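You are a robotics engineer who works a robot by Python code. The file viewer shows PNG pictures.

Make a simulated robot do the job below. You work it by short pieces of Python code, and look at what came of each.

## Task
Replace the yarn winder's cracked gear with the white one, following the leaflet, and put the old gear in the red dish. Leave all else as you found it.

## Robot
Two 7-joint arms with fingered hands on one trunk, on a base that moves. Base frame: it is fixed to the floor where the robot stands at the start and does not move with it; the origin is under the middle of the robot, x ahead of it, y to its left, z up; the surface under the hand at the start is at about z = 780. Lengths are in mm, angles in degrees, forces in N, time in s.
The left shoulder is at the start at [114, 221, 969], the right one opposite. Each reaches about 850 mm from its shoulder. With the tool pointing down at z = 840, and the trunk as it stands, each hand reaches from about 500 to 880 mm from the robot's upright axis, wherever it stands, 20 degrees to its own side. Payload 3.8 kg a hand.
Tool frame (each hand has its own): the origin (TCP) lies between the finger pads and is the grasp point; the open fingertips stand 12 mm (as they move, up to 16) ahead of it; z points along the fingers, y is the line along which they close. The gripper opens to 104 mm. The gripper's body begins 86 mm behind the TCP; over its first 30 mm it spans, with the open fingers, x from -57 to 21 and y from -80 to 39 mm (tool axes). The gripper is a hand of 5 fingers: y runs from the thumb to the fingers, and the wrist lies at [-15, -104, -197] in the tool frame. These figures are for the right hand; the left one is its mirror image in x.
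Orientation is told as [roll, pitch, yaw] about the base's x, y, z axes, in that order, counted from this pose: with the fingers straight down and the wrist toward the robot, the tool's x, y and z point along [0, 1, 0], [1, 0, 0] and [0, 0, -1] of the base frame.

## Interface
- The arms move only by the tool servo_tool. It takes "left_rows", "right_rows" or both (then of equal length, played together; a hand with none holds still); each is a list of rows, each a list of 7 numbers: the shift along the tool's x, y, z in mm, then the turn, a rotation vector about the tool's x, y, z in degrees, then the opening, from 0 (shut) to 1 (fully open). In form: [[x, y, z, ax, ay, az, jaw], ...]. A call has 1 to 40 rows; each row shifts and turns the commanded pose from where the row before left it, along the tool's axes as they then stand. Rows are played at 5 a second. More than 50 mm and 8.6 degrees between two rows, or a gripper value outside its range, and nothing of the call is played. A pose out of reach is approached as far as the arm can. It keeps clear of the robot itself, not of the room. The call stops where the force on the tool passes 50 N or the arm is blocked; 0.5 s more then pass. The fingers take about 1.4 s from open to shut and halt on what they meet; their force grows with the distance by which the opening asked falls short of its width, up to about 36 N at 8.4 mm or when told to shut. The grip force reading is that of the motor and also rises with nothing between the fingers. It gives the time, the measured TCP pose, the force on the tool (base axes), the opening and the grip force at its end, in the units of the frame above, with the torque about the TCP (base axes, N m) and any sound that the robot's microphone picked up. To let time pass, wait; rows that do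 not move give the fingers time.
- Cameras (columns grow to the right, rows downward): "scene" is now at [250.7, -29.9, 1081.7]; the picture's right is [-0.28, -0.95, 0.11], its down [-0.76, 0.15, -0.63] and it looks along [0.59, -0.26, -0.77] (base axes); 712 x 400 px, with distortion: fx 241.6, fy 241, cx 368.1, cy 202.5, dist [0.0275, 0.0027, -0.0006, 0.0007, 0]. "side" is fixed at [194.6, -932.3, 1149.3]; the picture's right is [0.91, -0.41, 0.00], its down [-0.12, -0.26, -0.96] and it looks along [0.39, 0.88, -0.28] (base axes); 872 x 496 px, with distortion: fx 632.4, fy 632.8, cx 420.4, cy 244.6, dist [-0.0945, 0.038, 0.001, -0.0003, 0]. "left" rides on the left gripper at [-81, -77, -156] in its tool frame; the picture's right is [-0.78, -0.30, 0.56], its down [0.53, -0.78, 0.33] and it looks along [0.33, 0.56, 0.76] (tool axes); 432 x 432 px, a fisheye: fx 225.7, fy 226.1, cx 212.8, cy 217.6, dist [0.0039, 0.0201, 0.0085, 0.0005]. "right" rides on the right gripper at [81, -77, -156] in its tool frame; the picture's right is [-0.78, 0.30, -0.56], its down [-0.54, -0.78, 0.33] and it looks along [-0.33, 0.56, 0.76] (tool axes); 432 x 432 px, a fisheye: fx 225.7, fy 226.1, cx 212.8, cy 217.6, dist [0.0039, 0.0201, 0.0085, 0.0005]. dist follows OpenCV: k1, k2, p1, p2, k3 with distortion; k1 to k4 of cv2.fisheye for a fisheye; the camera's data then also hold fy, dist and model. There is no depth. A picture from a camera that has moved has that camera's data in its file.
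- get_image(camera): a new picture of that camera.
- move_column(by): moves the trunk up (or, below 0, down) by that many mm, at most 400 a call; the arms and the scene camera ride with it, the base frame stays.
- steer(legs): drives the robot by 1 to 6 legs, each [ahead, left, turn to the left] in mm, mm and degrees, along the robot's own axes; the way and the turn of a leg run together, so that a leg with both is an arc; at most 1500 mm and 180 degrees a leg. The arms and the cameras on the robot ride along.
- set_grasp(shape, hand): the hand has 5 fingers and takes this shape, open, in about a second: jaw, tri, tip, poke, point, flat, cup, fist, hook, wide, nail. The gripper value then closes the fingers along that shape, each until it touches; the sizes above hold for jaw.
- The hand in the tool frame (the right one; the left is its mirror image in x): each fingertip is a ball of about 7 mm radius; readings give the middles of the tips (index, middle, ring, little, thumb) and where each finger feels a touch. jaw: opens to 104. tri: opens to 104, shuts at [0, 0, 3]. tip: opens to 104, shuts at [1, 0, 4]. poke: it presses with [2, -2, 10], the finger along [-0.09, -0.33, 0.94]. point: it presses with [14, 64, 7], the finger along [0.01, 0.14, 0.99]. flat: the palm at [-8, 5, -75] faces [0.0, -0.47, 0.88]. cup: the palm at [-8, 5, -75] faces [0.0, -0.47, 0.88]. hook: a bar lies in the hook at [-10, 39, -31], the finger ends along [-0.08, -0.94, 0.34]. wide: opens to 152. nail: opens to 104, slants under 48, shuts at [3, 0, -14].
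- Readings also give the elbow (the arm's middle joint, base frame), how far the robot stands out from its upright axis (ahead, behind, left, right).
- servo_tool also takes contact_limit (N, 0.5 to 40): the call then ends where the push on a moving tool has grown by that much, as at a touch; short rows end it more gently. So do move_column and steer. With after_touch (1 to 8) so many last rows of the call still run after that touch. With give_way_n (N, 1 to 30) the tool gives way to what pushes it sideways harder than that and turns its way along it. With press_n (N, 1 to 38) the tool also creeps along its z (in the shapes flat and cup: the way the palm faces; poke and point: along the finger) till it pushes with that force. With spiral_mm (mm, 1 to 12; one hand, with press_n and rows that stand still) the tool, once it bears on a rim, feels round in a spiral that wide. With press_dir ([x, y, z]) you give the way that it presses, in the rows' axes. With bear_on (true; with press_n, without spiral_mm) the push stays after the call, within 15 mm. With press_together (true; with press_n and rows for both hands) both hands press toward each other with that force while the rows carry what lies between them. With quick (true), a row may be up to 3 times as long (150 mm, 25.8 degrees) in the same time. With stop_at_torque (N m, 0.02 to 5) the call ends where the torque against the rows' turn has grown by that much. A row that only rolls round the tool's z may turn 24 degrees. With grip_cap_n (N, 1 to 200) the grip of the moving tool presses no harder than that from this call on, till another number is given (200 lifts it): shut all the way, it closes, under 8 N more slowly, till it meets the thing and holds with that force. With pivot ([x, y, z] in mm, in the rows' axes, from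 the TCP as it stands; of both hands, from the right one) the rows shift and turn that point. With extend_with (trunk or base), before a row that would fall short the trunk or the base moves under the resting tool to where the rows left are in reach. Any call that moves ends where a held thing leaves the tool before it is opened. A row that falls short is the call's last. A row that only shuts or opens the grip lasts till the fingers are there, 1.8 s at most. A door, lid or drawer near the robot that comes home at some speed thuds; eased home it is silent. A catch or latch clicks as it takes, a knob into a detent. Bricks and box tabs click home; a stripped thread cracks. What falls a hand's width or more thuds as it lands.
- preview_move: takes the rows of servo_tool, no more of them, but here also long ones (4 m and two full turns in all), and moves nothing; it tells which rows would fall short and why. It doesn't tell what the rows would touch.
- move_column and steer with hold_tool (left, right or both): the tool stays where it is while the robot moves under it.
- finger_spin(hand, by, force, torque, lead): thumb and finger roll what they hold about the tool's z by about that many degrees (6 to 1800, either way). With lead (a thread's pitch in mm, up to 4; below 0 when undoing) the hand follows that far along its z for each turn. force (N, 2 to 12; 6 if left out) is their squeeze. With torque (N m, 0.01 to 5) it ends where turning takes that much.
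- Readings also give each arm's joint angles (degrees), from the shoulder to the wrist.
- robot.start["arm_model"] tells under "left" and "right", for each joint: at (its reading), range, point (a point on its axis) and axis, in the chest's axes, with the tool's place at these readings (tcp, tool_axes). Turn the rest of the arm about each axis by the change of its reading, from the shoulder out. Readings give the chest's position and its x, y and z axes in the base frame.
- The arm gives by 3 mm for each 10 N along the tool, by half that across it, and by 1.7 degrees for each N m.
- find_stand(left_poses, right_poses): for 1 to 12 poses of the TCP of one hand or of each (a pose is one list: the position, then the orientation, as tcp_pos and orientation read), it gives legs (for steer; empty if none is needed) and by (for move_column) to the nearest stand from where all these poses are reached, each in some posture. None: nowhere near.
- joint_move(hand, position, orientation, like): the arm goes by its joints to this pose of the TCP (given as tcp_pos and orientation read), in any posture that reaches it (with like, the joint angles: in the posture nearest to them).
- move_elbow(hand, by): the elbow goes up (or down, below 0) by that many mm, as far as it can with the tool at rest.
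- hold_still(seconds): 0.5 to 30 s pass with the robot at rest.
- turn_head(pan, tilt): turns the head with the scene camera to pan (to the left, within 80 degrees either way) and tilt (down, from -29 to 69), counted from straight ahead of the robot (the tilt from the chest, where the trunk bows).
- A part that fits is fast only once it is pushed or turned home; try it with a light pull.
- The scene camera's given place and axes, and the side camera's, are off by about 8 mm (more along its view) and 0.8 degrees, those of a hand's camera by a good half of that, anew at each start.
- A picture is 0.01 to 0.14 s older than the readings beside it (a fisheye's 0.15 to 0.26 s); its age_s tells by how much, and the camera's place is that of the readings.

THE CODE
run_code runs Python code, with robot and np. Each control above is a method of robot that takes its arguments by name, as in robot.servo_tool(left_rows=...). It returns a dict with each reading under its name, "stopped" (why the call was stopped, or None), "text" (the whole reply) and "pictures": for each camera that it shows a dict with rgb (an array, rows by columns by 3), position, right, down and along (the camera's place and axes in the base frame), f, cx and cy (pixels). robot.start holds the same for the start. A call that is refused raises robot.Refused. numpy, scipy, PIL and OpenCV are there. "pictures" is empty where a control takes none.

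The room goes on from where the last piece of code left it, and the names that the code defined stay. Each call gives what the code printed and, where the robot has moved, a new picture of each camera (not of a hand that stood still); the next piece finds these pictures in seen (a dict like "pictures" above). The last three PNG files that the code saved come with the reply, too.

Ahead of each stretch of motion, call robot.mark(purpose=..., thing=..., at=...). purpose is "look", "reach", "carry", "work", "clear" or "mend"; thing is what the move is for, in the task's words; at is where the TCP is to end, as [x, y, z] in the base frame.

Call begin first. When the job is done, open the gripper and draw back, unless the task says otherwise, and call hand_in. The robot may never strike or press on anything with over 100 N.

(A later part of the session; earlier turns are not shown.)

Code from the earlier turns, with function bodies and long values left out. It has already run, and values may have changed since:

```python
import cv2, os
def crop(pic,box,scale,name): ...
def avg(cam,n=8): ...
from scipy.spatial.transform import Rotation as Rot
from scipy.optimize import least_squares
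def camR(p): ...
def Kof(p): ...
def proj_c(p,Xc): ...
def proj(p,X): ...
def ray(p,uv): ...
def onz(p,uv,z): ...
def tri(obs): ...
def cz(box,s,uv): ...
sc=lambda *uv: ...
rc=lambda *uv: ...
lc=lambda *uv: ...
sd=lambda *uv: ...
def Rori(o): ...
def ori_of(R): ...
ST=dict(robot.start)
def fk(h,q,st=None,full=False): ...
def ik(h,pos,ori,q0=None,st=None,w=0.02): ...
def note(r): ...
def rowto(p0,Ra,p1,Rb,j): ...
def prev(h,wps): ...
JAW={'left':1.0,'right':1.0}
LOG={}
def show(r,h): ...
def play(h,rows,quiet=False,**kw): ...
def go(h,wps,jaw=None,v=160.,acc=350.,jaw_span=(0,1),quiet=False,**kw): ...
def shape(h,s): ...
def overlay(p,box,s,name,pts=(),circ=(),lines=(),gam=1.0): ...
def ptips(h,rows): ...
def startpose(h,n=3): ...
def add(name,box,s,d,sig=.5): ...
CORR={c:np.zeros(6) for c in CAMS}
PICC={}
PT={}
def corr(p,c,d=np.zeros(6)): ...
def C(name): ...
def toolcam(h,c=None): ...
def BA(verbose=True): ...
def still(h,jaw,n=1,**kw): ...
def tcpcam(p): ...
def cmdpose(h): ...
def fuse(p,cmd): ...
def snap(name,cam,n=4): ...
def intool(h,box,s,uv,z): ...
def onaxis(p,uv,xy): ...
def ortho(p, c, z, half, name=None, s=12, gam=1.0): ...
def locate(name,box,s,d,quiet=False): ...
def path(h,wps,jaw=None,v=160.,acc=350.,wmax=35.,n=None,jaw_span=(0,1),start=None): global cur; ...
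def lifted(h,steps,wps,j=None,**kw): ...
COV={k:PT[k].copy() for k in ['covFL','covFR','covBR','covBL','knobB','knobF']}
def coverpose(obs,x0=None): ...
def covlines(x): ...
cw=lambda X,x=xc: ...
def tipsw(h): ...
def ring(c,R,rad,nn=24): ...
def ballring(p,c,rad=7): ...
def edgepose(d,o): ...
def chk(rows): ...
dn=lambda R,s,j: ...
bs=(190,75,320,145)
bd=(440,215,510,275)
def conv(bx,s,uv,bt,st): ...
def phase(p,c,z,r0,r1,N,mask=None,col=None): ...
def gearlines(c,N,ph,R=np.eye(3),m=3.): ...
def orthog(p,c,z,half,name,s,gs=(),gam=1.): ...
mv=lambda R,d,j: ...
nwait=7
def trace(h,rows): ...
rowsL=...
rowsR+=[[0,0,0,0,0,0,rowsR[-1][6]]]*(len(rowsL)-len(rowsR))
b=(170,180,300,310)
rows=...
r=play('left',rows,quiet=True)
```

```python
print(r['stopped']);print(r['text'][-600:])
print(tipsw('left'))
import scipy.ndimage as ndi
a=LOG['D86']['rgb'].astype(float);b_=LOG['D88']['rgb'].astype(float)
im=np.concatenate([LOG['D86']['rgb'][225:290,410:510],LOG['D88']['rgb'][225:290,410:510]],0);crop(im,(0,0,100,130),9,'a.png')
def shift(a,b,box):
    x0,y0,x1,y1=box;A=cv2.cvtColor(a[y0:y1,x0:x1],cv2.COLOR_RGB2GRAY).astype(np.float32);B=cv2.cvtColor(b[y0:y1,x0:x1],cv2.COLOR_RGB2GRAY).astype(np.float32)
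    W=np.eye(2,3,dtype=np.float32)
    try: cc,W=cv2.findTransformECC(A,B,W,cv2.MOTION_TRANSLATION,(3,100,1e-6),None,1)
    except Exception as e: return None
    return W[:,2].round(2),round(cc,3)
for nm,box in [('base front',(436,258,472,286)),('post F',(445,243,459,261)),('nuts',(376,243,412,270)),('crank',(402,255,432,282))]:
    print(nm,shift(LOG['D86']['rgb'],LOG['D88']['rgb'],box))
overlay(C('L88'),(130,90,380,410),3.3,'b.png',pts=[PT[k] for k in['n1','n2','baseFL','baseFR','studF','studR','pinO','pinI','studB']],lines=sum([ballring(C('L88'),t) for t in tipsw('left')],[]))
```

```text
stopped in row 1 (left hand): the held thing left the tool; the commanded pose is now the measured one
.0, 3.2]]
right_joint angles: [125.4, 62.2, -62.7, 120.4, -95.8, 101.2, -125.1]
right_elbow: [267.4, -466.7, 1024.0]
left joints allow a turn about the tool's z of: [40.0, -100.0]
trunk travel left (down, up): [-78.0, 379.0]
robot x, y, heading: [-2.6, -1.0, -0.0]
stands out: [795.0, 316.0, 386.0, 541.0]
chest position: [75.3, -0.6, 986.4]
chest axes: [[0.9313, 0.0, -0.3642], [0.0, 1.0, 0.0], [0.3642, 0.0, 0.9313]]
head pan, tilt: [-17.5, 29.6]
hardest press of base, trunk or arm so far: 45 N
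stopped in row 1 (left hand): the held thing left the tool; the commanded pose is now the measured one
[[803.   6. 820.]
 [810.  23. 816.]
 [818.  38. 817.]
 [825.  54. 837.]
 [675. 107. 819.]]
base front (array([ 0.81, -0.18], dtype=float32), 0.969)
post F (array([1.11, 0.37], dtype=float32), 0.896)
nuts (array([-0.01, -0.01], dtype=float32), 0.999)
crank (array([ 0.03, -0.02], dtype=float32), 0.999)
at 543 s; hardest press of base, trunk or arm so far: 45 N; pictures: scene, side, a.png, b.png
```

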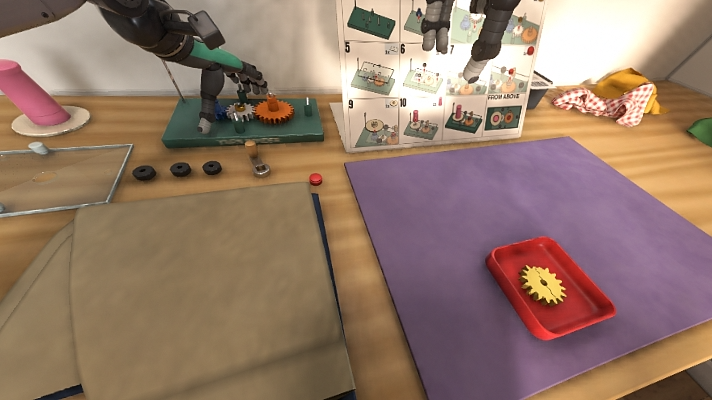

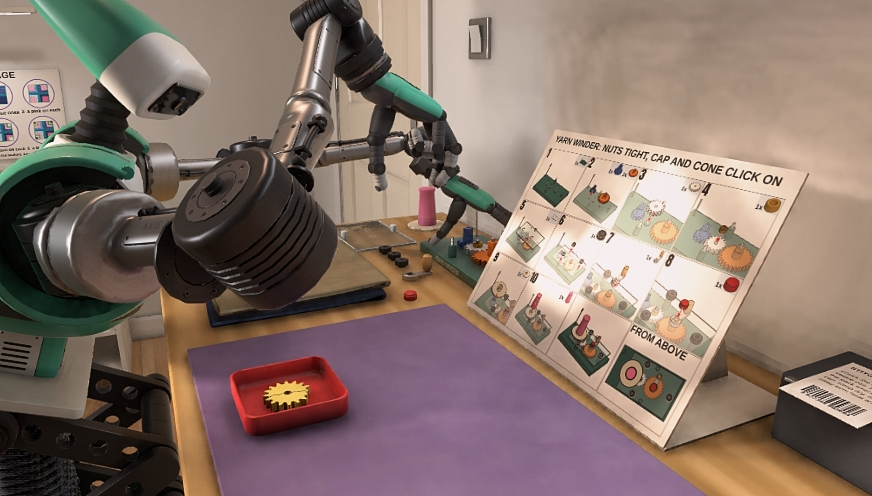

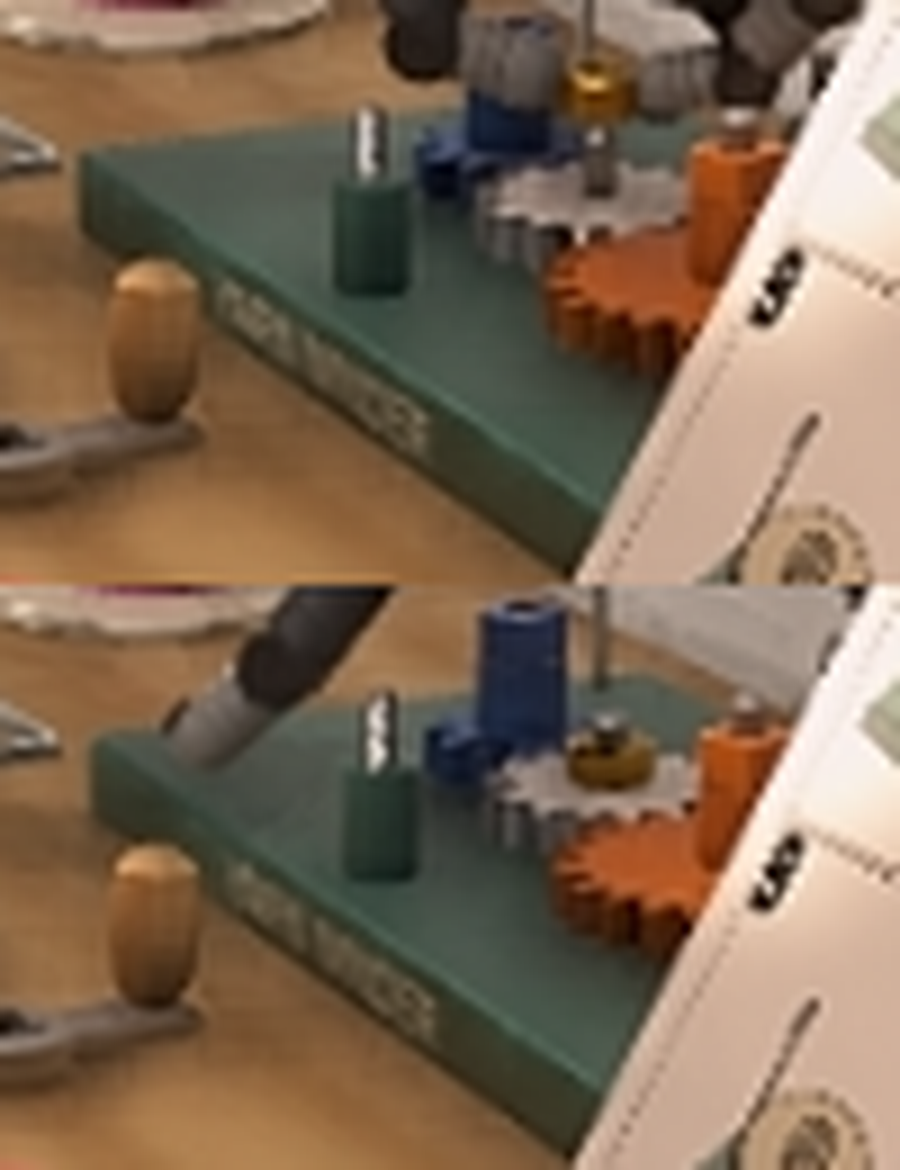

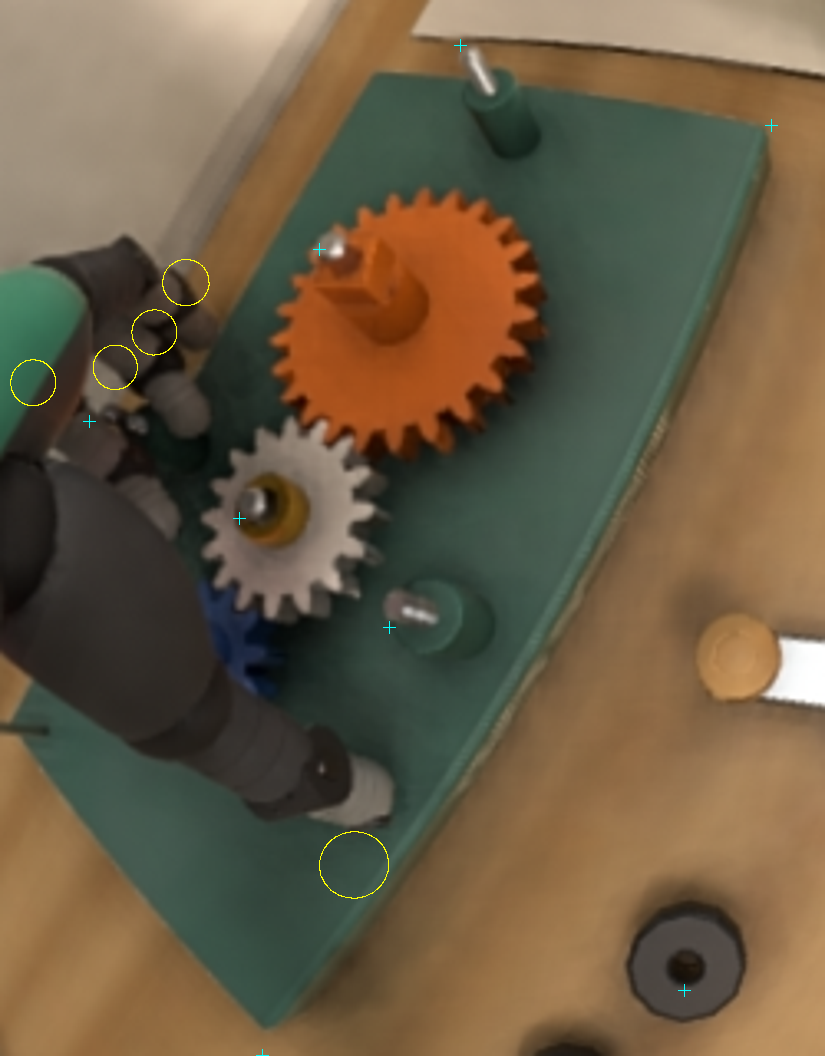

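```python
robot.mark(purpose='clear',thing='brass spacer',at=[680,160,885])
r=play('left',[[0,0,-3,0,0,0,1.],[0,0,-5,0,0,0,1.]]+[[0,0,-5,0,0,0,1.]]*6,contact_limit=5)
if not r['stopped']:
    robot.mark(purpose='reach',thing='clear cover',at=[615,322,792])
    r=go('left',[([730,75,872],[0,0,-32]),([690,140,890],[0,0,-20])],jaw=0.96,v=150)
    r=still('left',0.96,n=1,quiet=True)
    snap('L89','left',10);snap('S89','scene',8);snap('D89','side',8)
    crop(LOG['L89'],(150,100,400,350),4,'a.png');crop(LOG['S89'],bs,8,'b.png');crop(LOG['D89'],bd,14,'c.png')
```

```text
stopped: None | t 544.8
left pos [740.1, 57.4, 843.8] ori [0.2, 0.0, -35.9] F [-0.2, 0.8, 0.0] M [0.01, 0.0, 0.03] w 152.0 ff 0.0
  tips [[-6.0, 81.8, -14.1], [11.2, 82.8, -13.4], [27.3, 83.7, -17.3], [46.0, 79.2, -37.8], [-1.0, -83.1, -15.0]] q [109.5, 22.6, -73.5, 62.3, 79.0, -66.0, 2.7]
  > left joints allow a turn about the tool's z of: [40.0, -100.0]
  > hardest press of base, trunk or arm so far: 45 N
stopped: None | t 546.4
left pos [689.2, 139.0, 888.5] ori [-0.1, 0.1, -19.8] F [0.9, 0.4, -1.3] M [-0.01, -0.02, -0.01] w 146.9 ff 0.1
  tips [[-5.9, 79.2, -11.1], [10.9, 79.7, -11.1], [26.4, 81.3, -15.0], [45.0, 75.2, -35.0], [0.3, -79.4, -11.7]] q [112.7, 40.3, -73.5, 84.8, 74.5, -73.6, 24.6]
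  > left joints allow a turn about the tool's z of: [80.0, -120.0]
  > hardest press of base, trunk or arm so far: 45 N
L89 cmd [690. 140. 890.] [ -0.01  -0.   -20.01] cam-says [689.9  139.74 890.4 ]
at 547 s; hardest press of base, trunk or arm so far: 45 N; pictures: scene, left, side, a.png, b.png, c.png
```

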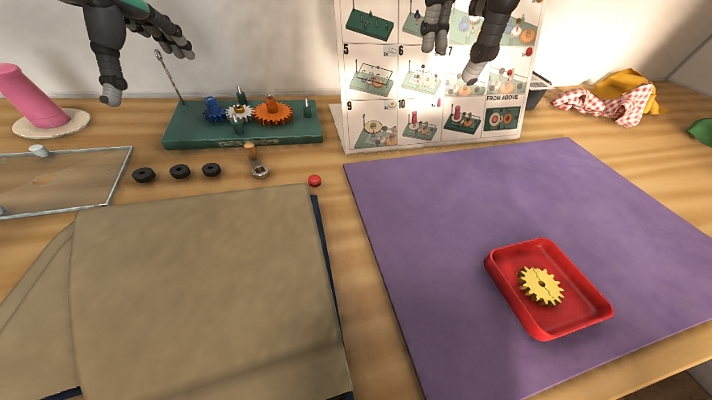

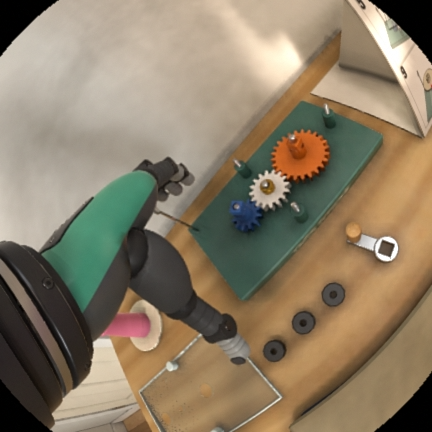

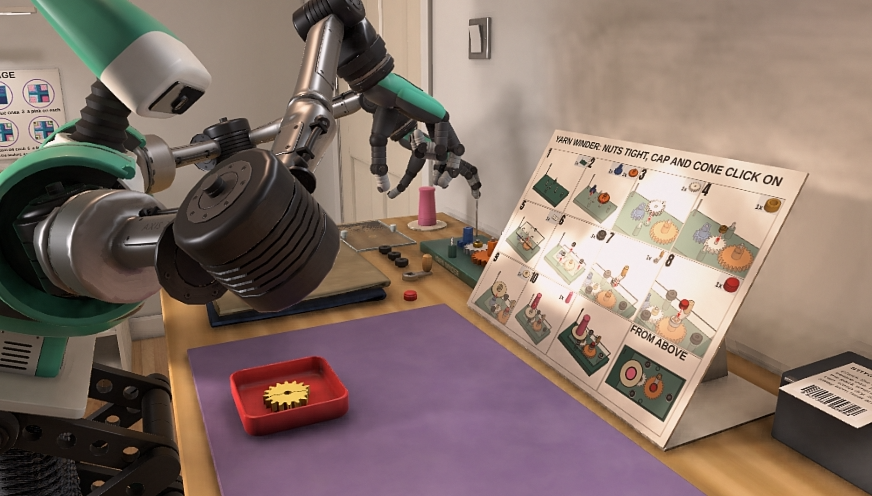

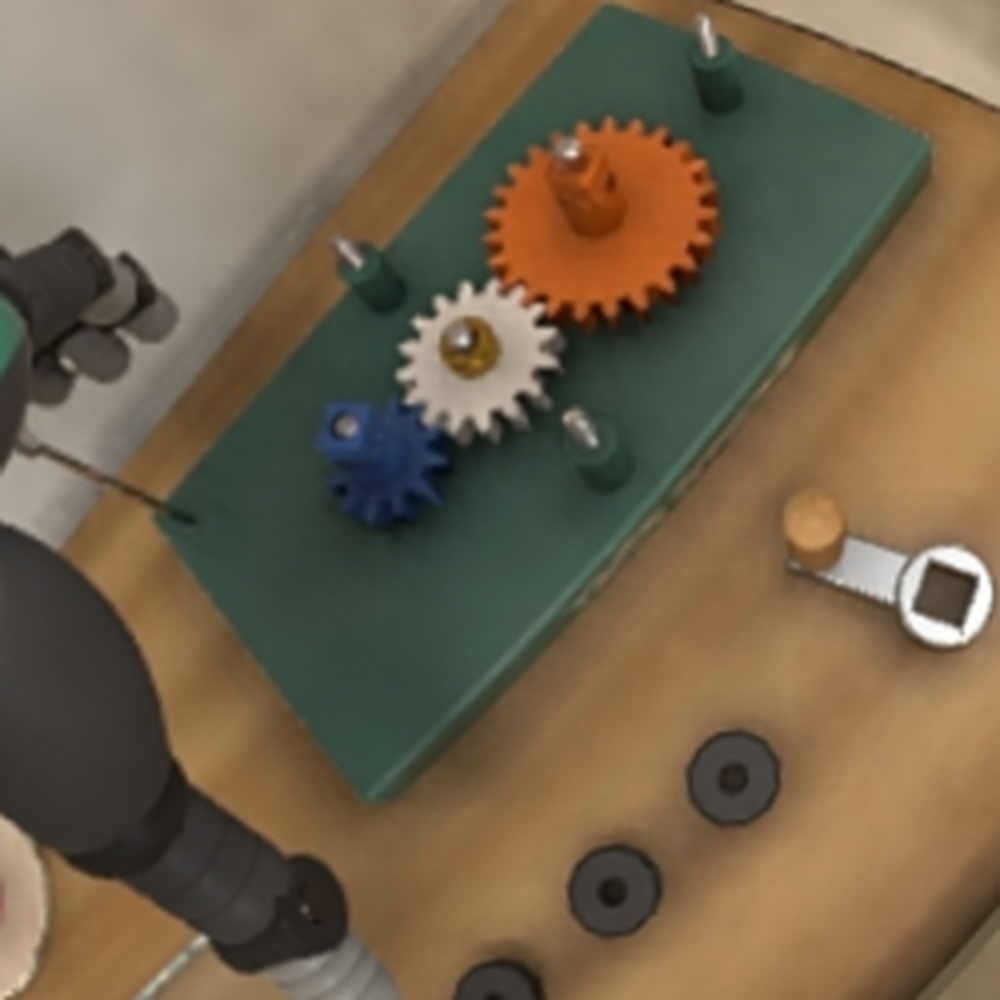

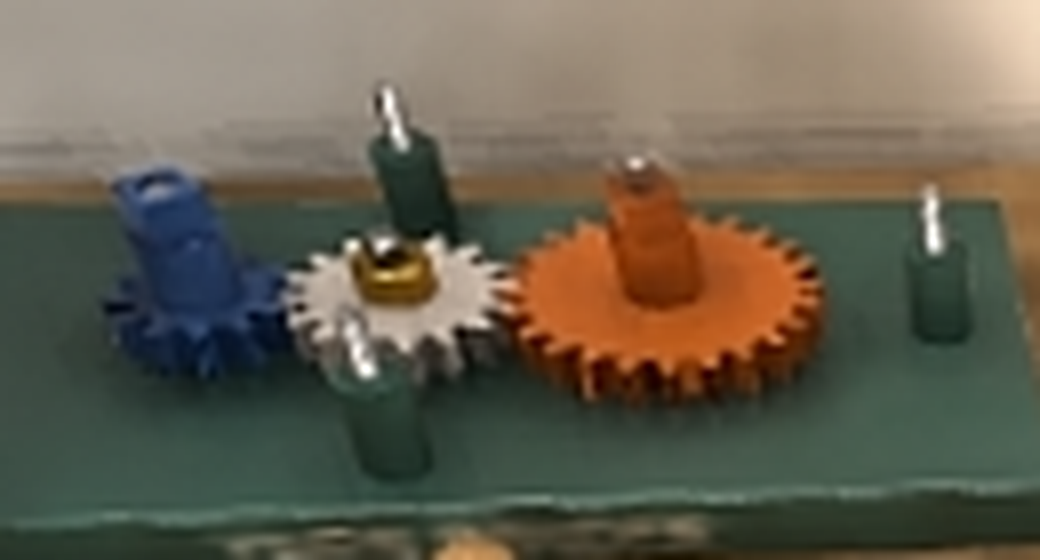

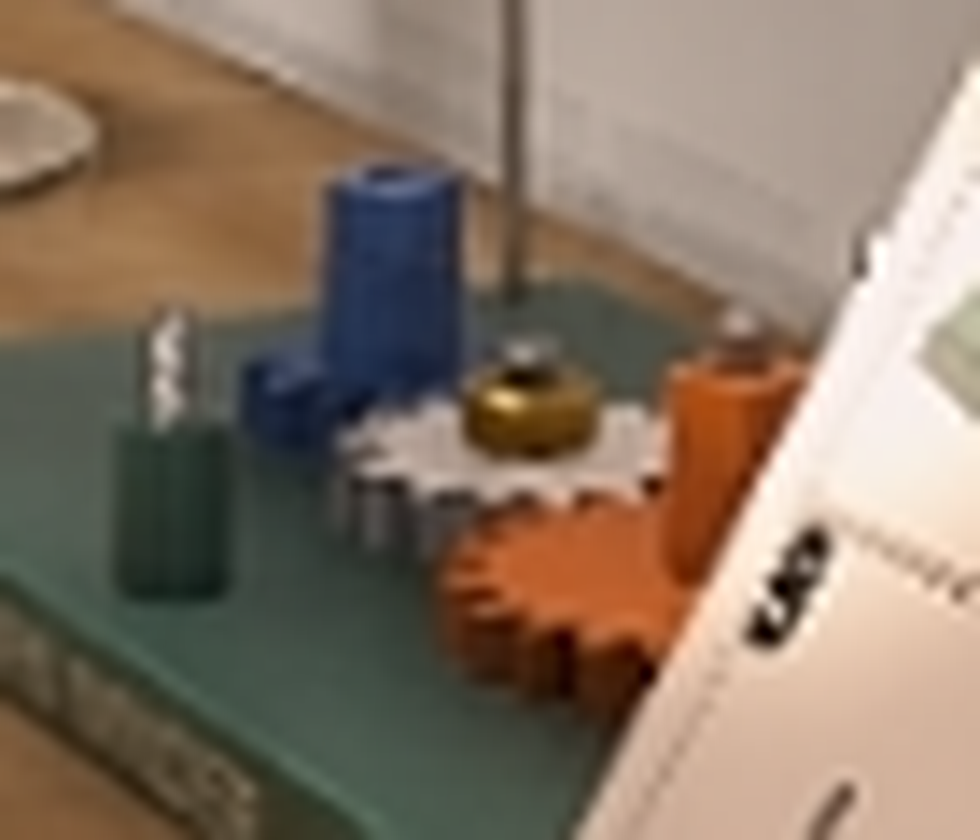

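```python
b=(150,100,400,350);c63=C('L63')
old={'pinO':((555,189),845),'pinI':((449,374),825.5),'pinBlue':((337,465),839),'studF':((565,459),836),'studB':((329,279),836),'studR':((689,54),836),'baseFR':((916,172),798.5),'baseFL':((361,820),798.5),'baseBR':((597,30),798.5),'baseBL':((151,546),798.5)}
new={'pinO':(568,151),'pinI':(459,335),'pinBlue':(345,426),'studF':(575,420),'studB':(340,243),'studR':(703,24),'baseFR':(928,140),'baseFL':(365,793),'baseBR':(611,4),'baseBL':(154,516)}
fx={'n1':((713,801),(733,777),793.5),'n2':((596,909),(614,890),793.5),'hub':((923,624),(945,596),790.5),'handle':((793,551),(812,519),817)}
Xo={k:onz(c63,cz(b,4,u),z) for k,(u,z) in old.items()};Xf={k:onz(c63,cz(b,4,u),z) for k,(u,_,z) in fx.items()}
W0=np.array([737.6,56.9,0])
def mvw(X,x): return W0+Rot.from_euler('z',x[2],degrees=True).apply(np.array(X,float)-W0)+[x[0],x[1],0]
sd=[]
for nm,box,X in [('post F',(446,244,458,260),[686,58.4,815]),('blue',(460,225,475,240),[739,98,830]),('left end',(417,238,432,256),[673,176,792]),('text',(436,258,460,278),[668,40,790])]:
    s=shift(LOG['D69']['rgb'],LOG['D89']['rgb'],box);print(nm,s);sd.append((X,s[0]))
cD=C('D89')
def f(x):
    p=corr(LOG['L89'],CORR['left'],x[3:]);res=[]
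    for k in Xo: res+=list((proj(p,mvw(Xo[k],x))[0]-cz(b,4,new[k]))/.35)
    for k in Xf: res+=list((proj(p,Xf[k])[0]-cz(b,4,fx[k][1]))/.25)
    for X,s in sd: res.append((proj(cD,mvw(X,x))[0][0]-proj(cD,np.array(X,float))[0][0]-s[0])/.15)
    return np.r_[res,x[3:]/np.array([1,1,1,.2,.2,.2])]
r_=least_squares(f,np.zeros(9));print(r_.x.round(2),np.abs(r_.fun).max());WX=r_.x[:3];PICC['L89']=r_.x[3:]
PT0={k:v.copy() for k,v in PT.items()}
for k in ['baseFL','baseFR','cap','conetop','handle','nutB','nutF','nutR','pinBlue','pinI','pinO','studF','studR','studB']: PT[k]=mvw(PT0[k],WX);print(k,PT[k])
# parked cover
bc=(60,100,432,432)
xp=coverpose([('L62',bc,3,{'covFL':(277,769),'covFR':(903,462),'covBR':(636,110),'knobB':(375,299),'holeO':(511,425)}),('S88',(0,120,150,230),7,{'covBR':(925,173),'covFR':(755,572),'knobB':(248,175),'holeO':(312,405)})],np.array([-120,300,-42,0,0,0]))
print([cw(COV[k],xp) for k in ['knobF','knobB','covFL','covFR','covBR','covBL']])
overlay(C('L62'),bc,3,'a.png',lines=covlines(xp)[0],pts=covlines(xp)[1])
```

```text
post F (array([ 1.14, -0.  ], dtype=float32), 0.955)
blue (array([1.26, 0.15], dtype=float32), 0.941)
left end (array([ 0.81, -0.  ], dtype=float32), 0.817)
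text (array([ 1.02, -0.17], dtype=float32), 0.925)
[ 1.74 -0.92 -0.38 -1.21  0.15 -0.04 -0.21 -0.05  0.25] 2.9952948491802545
baseFL [675.49 175.34 798.77]
baseFR [664.79 -89.8  798.37]
cap [736.56  -3.76 849.52]
conetop [740.89  97.73 916.96]
handle [775.67  -4.89 864.18]
nutB [791.29  53.58 841.02]
nutF [687.53  57.68 841.04]
nutR [734.7  -71.02 841.02]
pinBlue [740.83  97.13 839.12]
pinI [739.34  55.98 825.8 ]
pinO [737.1   -3.93 845.62]
studF [687.78  58.1  837.3 ]
studR [735.   -71.01 838.02]
studB [791.32  53.64 837.5 ]
knob [564.49 322.92 790.48] rpy [ 0.96 -0.15  3.66] res [ 0.7 -0.5 -0.3 -1.7  0.4  0.7  2.1 -1.2  1.  -1.4 -0.3  0.6 -1.1  2.  -2.   0.3 -1.9  0.2]
[array([564.45, 322.81, 795.87]), array([678.8 , 326.4 , 796.13]), array([552.35, 432.62, 783.1 ]), array([559.13, 221.7 , 779.64]), array([690.83, 225.83, 779.81]), array([683.02, 437.26, 783.16])]
at 547 s; hardest press of base, trunk or arm so far: 45 N; pictures: a.png
```

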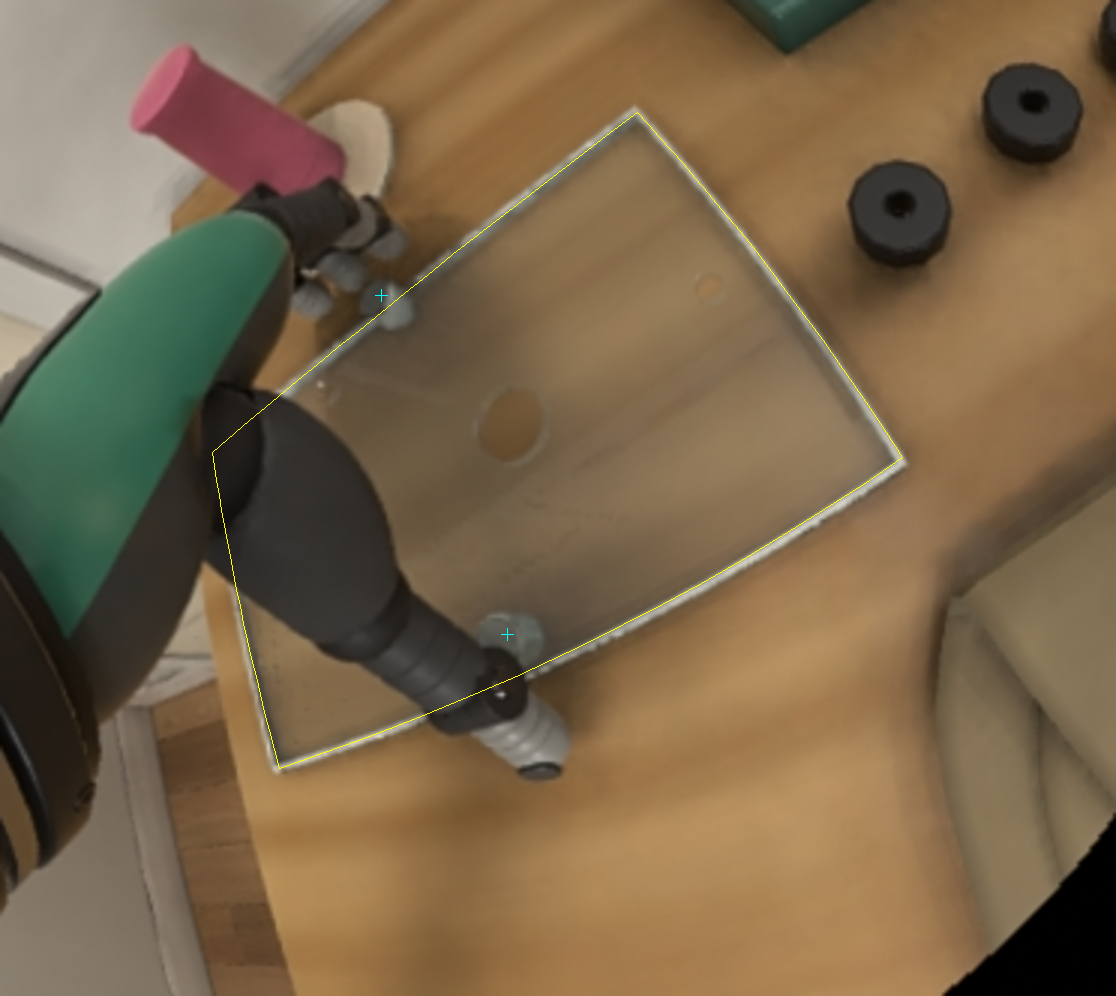

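```python
oc=[0.7,0.3,0.3];Pc=np.array([615.3,322.1,791.2])
r=go('left',[([662,170,888],[0,0,-15]),([622,285,855],[0.5,0.2,-2]),(Pc+[0,0,22],oc)],v=170,acc=330,quiet=True)
assert not r['stopped']
r=go('left',[(Pc,oc)],v=24,contact_limit=3)
snap('L90','left',8);crop(LOG['L90'],bc,3,'a.png')
```

```text
stopped: None | t 550.4
left pos [616.4, 322.2, 790.5] ori [0.8, 0.4, 0.3] F [-0.5, 0.7, 0.1] M [0.03, -0.01, -0.01] w 147.7 ff 0.0
  tips [[-6.6, 79.0, -11.5], [10.8, 79.8, -9.8], [26.4, 81.3, -15.0], [44.4, 74.5, -33.0], [-0.6, -80.0, -12.9]] q [102.0, 73.1, -76.2, 107.5, 66.5, -65.8, 37.9]
  > left joints allow a turn about the tool's z of: [130.0, -160.0]
  > hardest press of base, trunk or arm so far: 45 N
L90 cmd [615.9  322.2  791.25] [0.7  0.32 0.32] cam-says [616.25 323.17 788.76]
at 550 s; hardest press of base, trunk or arm so far: 45 N; pictures: scene, left, side, a.png
```

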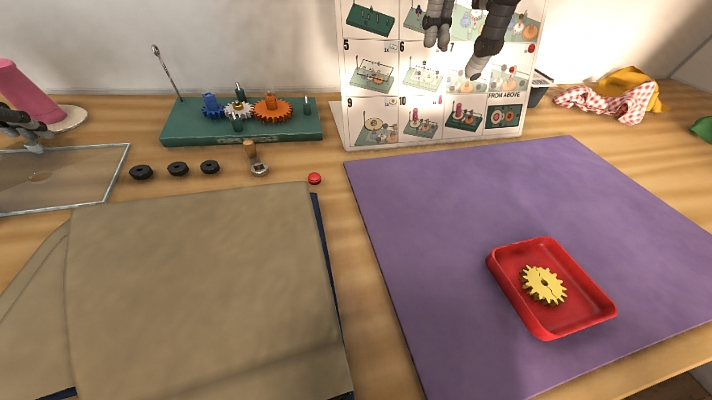

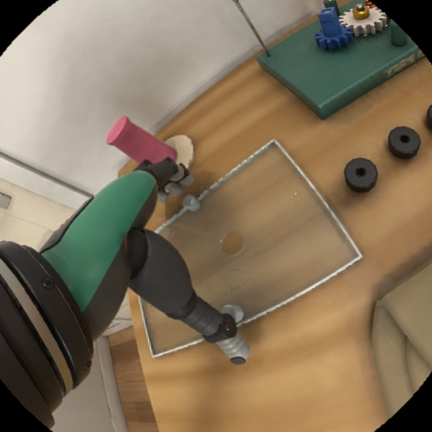

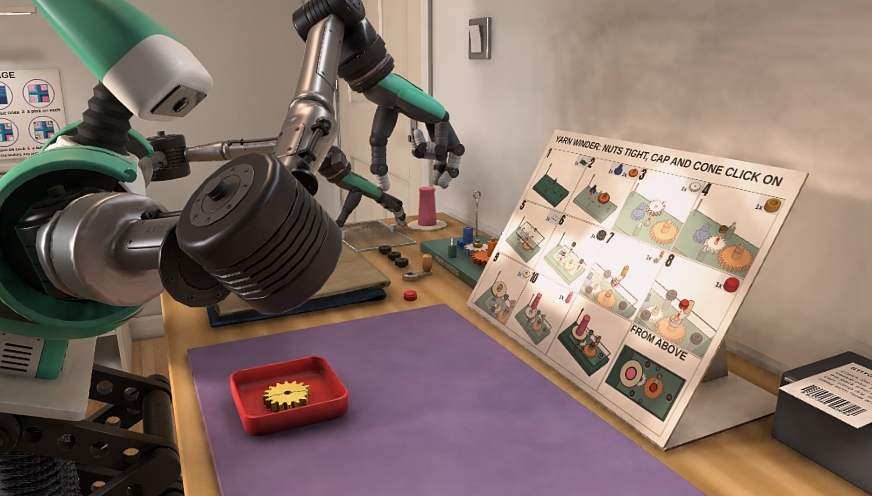

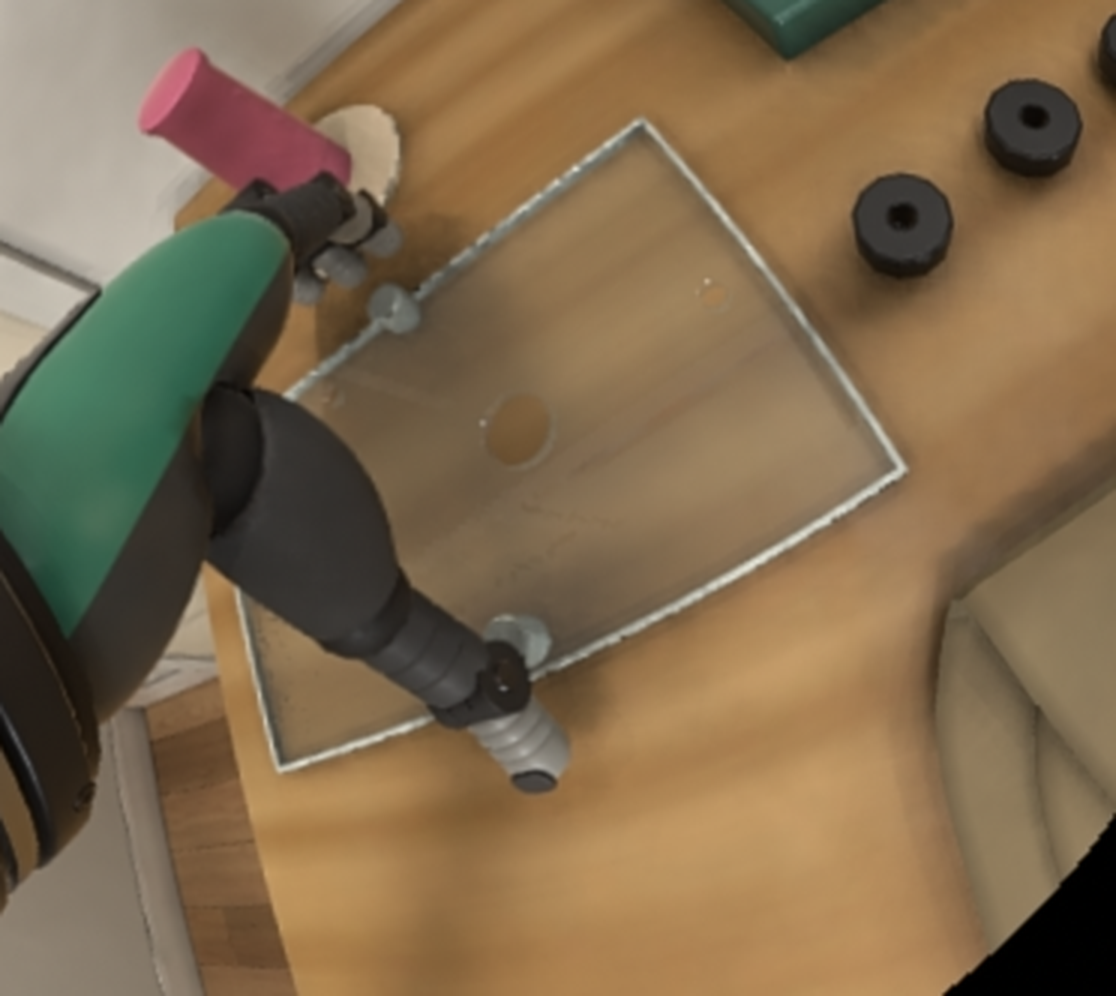

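```python
r=play('left',[[0,0,0,0,0,0,j] for j in (.90,.85,.80,.77,.77)],grip_cap_n=11)
snap('L91','left',6);crop(LOG['L91'],bc,3,'a.png')
robot.mark(purpose='carry',thing='clear cover',at=[733,16,833])
r=play('left',[[0,0,-2,0,0,0,.77],[0,0,-4,0,0,0,.77],[0,0,-6,0,0,0,.77],[0,0,-4,0,0,0,.77],[0,0,0,0,0,0,.77]])
snap('L92','left',8);snap('D92','side',6);snap('S92','scene',6);crop(LOG['L92'],bc,3,'b.png')
```

```text
stopped: None | t 552.9
left pos [615.9, 322.1, 792.3] ori [0.8, 0.2, 0.4] F [-0.9, -0.5, 4.1] M [0.0, -0.03, 0.1] w 117.6 ff 7.9
  tips [[-6.7, 59.8, 0.2], [11.8, 71.0, -1.9], [26.9, 59.7, 0.4], [43.4, 58.1, -20.3], [-2.0, -63.4, -1.6]] q [102.0, 73.2, -76.1, 107.7, 66.4, -65.8, 38.1]
  > left_mean force: [-0.22, 0.11, 0.77]
  > left_touch: [[-1.0, 61.3, -0.3], [10.0, 67.2, -2.1], -, -, [0.2, -59.0, -5.9]]
  > right_mean force: [-0.24, 0.16, 0.05]
  > left joints allow a turn about the tool's z of: [130.0, -160.0]
  > hardest press of base, trunk or arm so far: 45 N
L91 cmd [615.95 322.4  791.15] [0.67 0.32 0.29] cam-says [615.83 321.42 790.96]
stopped: None | t 554.4
left pos [615.7, 323.0, 805.7] ori [0.8, 0.5, 0.4] F [0.0, 0.0, -1.5] M [0.01, 0.0, 0.01] w 116.7 ff 2.4
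  tips [[-6.8, 63.8, 0.2], [11.6, 70.3, -1.2], [26.9, 59.7, 0.4], [43.4, 58.1, -20.3], [0.4, -66.5, -2.1]] q [103.2, 72.8, -74.9, 107.2, 67.9, -67.9, 37.0]
  > left_touch: [[-1.5, 61.8, -0.7], [8.6, 66.2, -1.7], -, -, [1.9, -60.2, -4.9]]
  > left joints allow a turn about the tool's z of: [130.0, -160.0]
  > hardest press of base, trunk or arm so far: 45 N
L92 cmd [615.95 322.   807.2 ] [0.7  0.32 0.31] cam-says [615.58 322.15 805.96]
at 554 s; hardest press of base, trunk or arm so far: 45 N; pictures: scene, left, side, a.png, b.png
```

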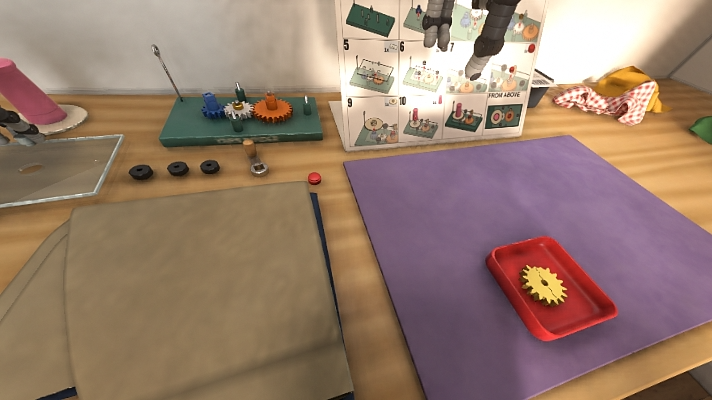

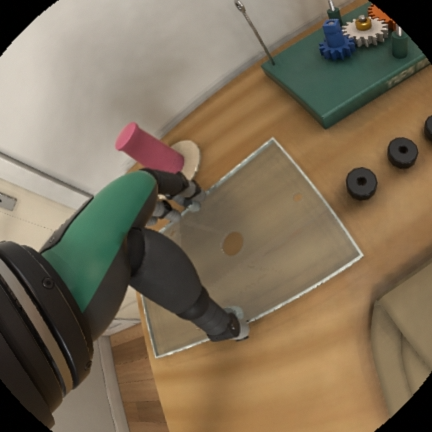

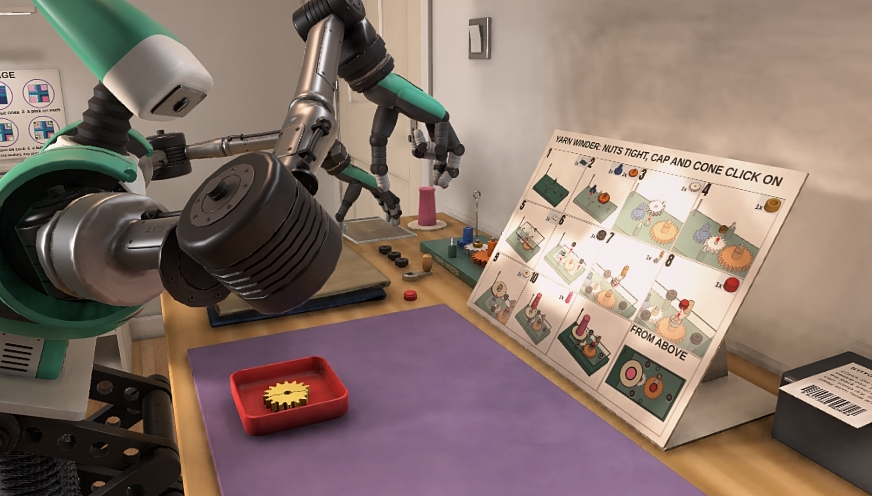

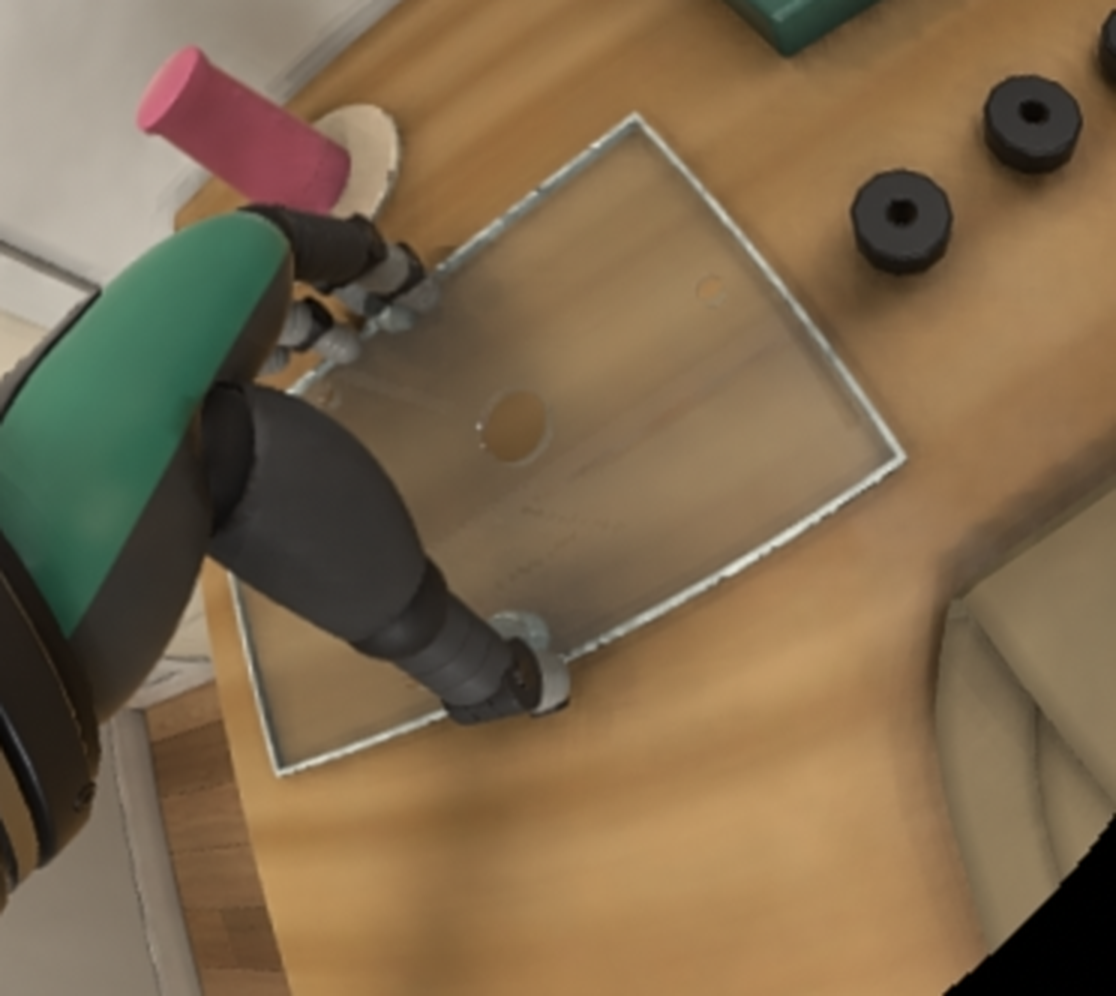

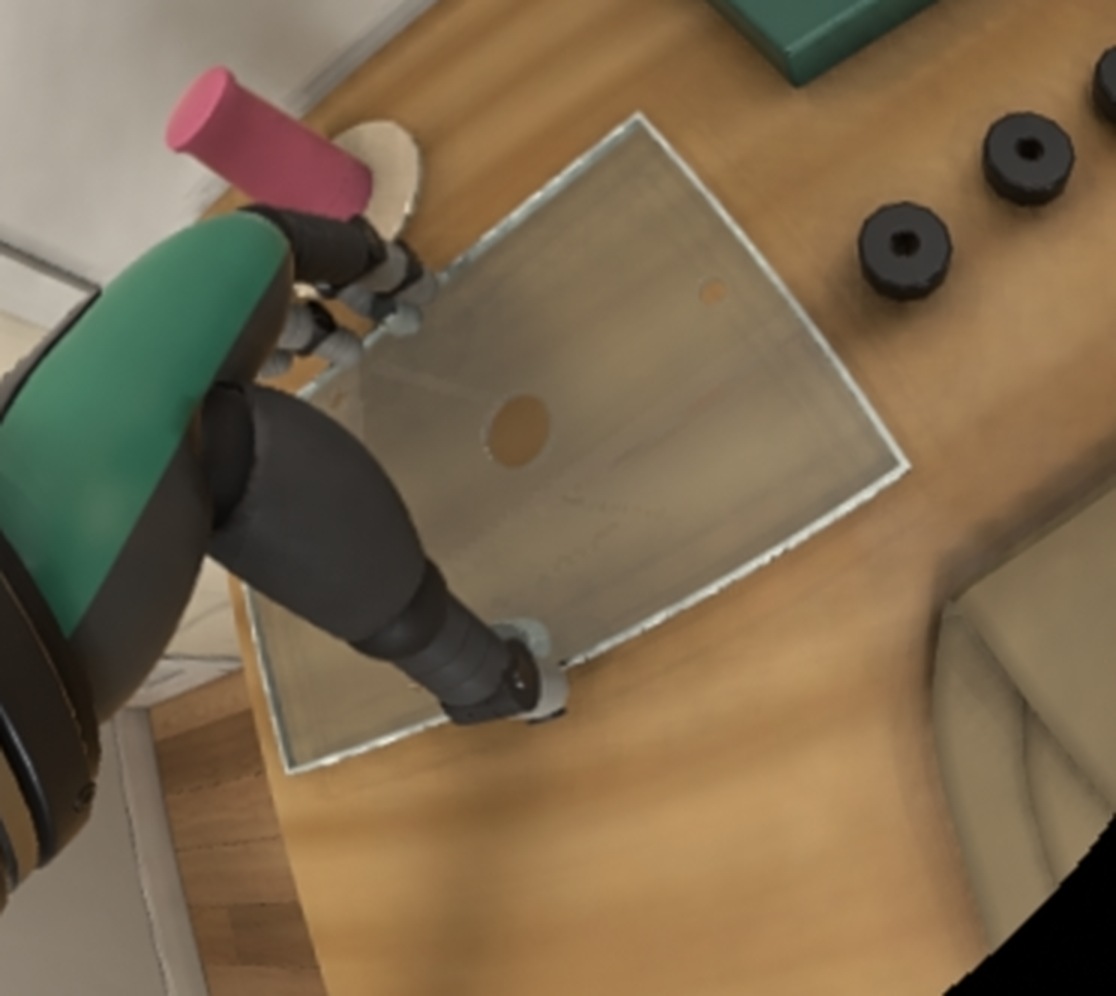

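```python
r=play('left',[[0,0,0,0,0,0,.745]]*3,grip_cap_n=11)
snap('L93','left',8)
r=robot.hold_still(seconds=1.0);note(r);show(r,'left')
snap('L94','left',8);crop(LOG['L93'],bc,3,'a.png');crop(LOG['L94'],bc,3,'b.png')
for nm,box in [('FL',(146,345,166,365)),('FR',(350,245,370,265)),('BR',(263,130,283,150)),('hole',(220,230,246,258))]:
    print(nm,shift(LOG['L92']['rgb'],LOG['L93']['rgb'],box),shift(LOG['L93']['rgb'],LOG['L94']['rgb'],box))
```

```text
stopped: None | t 555.4
left pos [615.7, 322.9, 805.6] ori [0.8, 0.5, 0.4] F [0.1, 1.4, -1.4] M [-0.01, -0.02, 0.01] w 115.1 ff 9.7
  tips [[-7.4, 60.9, 0.8], [12.2, 72.6, -1.9], [26.9, 59.7, 0.4], [43.4, 58.1, -20.3], [0.1, -63.2, -1.5]] q [103.2, 72.8, -74.9, 107.2, 67.9, -67.9, 37.0]
  > left_mean force: [0.28, -0.01, -1.27]
  > left_touch: [[-0.9, 60.9, 0.1], [10.0, 68.1, -2.0], -, -, [1.0, -57.8, -4.2]]
  > right_mean force: [-0.03, 0.08, 0.04]
  > left joints allow a turn about the tool's z of: [130.0, -160.0]
  > hardest press of base, trunk or arm so far: 45 N
L93 cmd [615.95 322.   807.1 ] [0.7  0.32 0.31] cam-says [615.6  322.13 805.76]
stopped: None | t 556.4
left pos [615.7, 322.9, 805.5] ori [0.8, 0.5, 0.4] F [0.1, 0.0, -1.7] M [0.0, 0.0, 0.04] w 115.2 ff 9.5
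  tips [[-5.8, 60.6, 0.9], [12.1, 73.0, -1.2], [26.9, 59.7, 0.4], [43.4, 58.1, -20.3], [0.1, -63.2, -1.5]] q [103.2, 72.8, -74.9, 107.2, 67.9, -67.9, 37.0]
  > left_mean force: [0.05, 0.1, -1.12]
  > left_touch: [[-1.3, 61.9, 1.5], [9.8, 68.8, -2.0], -, -, [0.5, -56.7, -4.4]]
  > right_mean force: [-0.11, -0.05, -0.06]
  > hardest press of base, trunk or arm so far: 45 N
L94 cmd [615.95 322.   807.1 ] [0.7  0.32 0.31] cam-says [615.58 322.14 805.76]
FL (array([-0.33, -2.23], dtype=float32), 0.722) (array([ 0.75, -0.99], dtype=float32), 0.905)
FR None (array([-0.36, -1.48], dtype=float32), 0.761)
BR (array([0.38, 2.26], dtype=float32), 0.819) (array([-1.01, -1.69], dtype=float32), 0.96)
hole (array([-0.4 , -1.21], dtype=float32), 0.702) (array([-0.06, -0.96], dtype=float32), 0.656)
at 556 s; hardest press of base, trunk or arm so far: 45 N; pictures: scene, side, a.png, b.png
```

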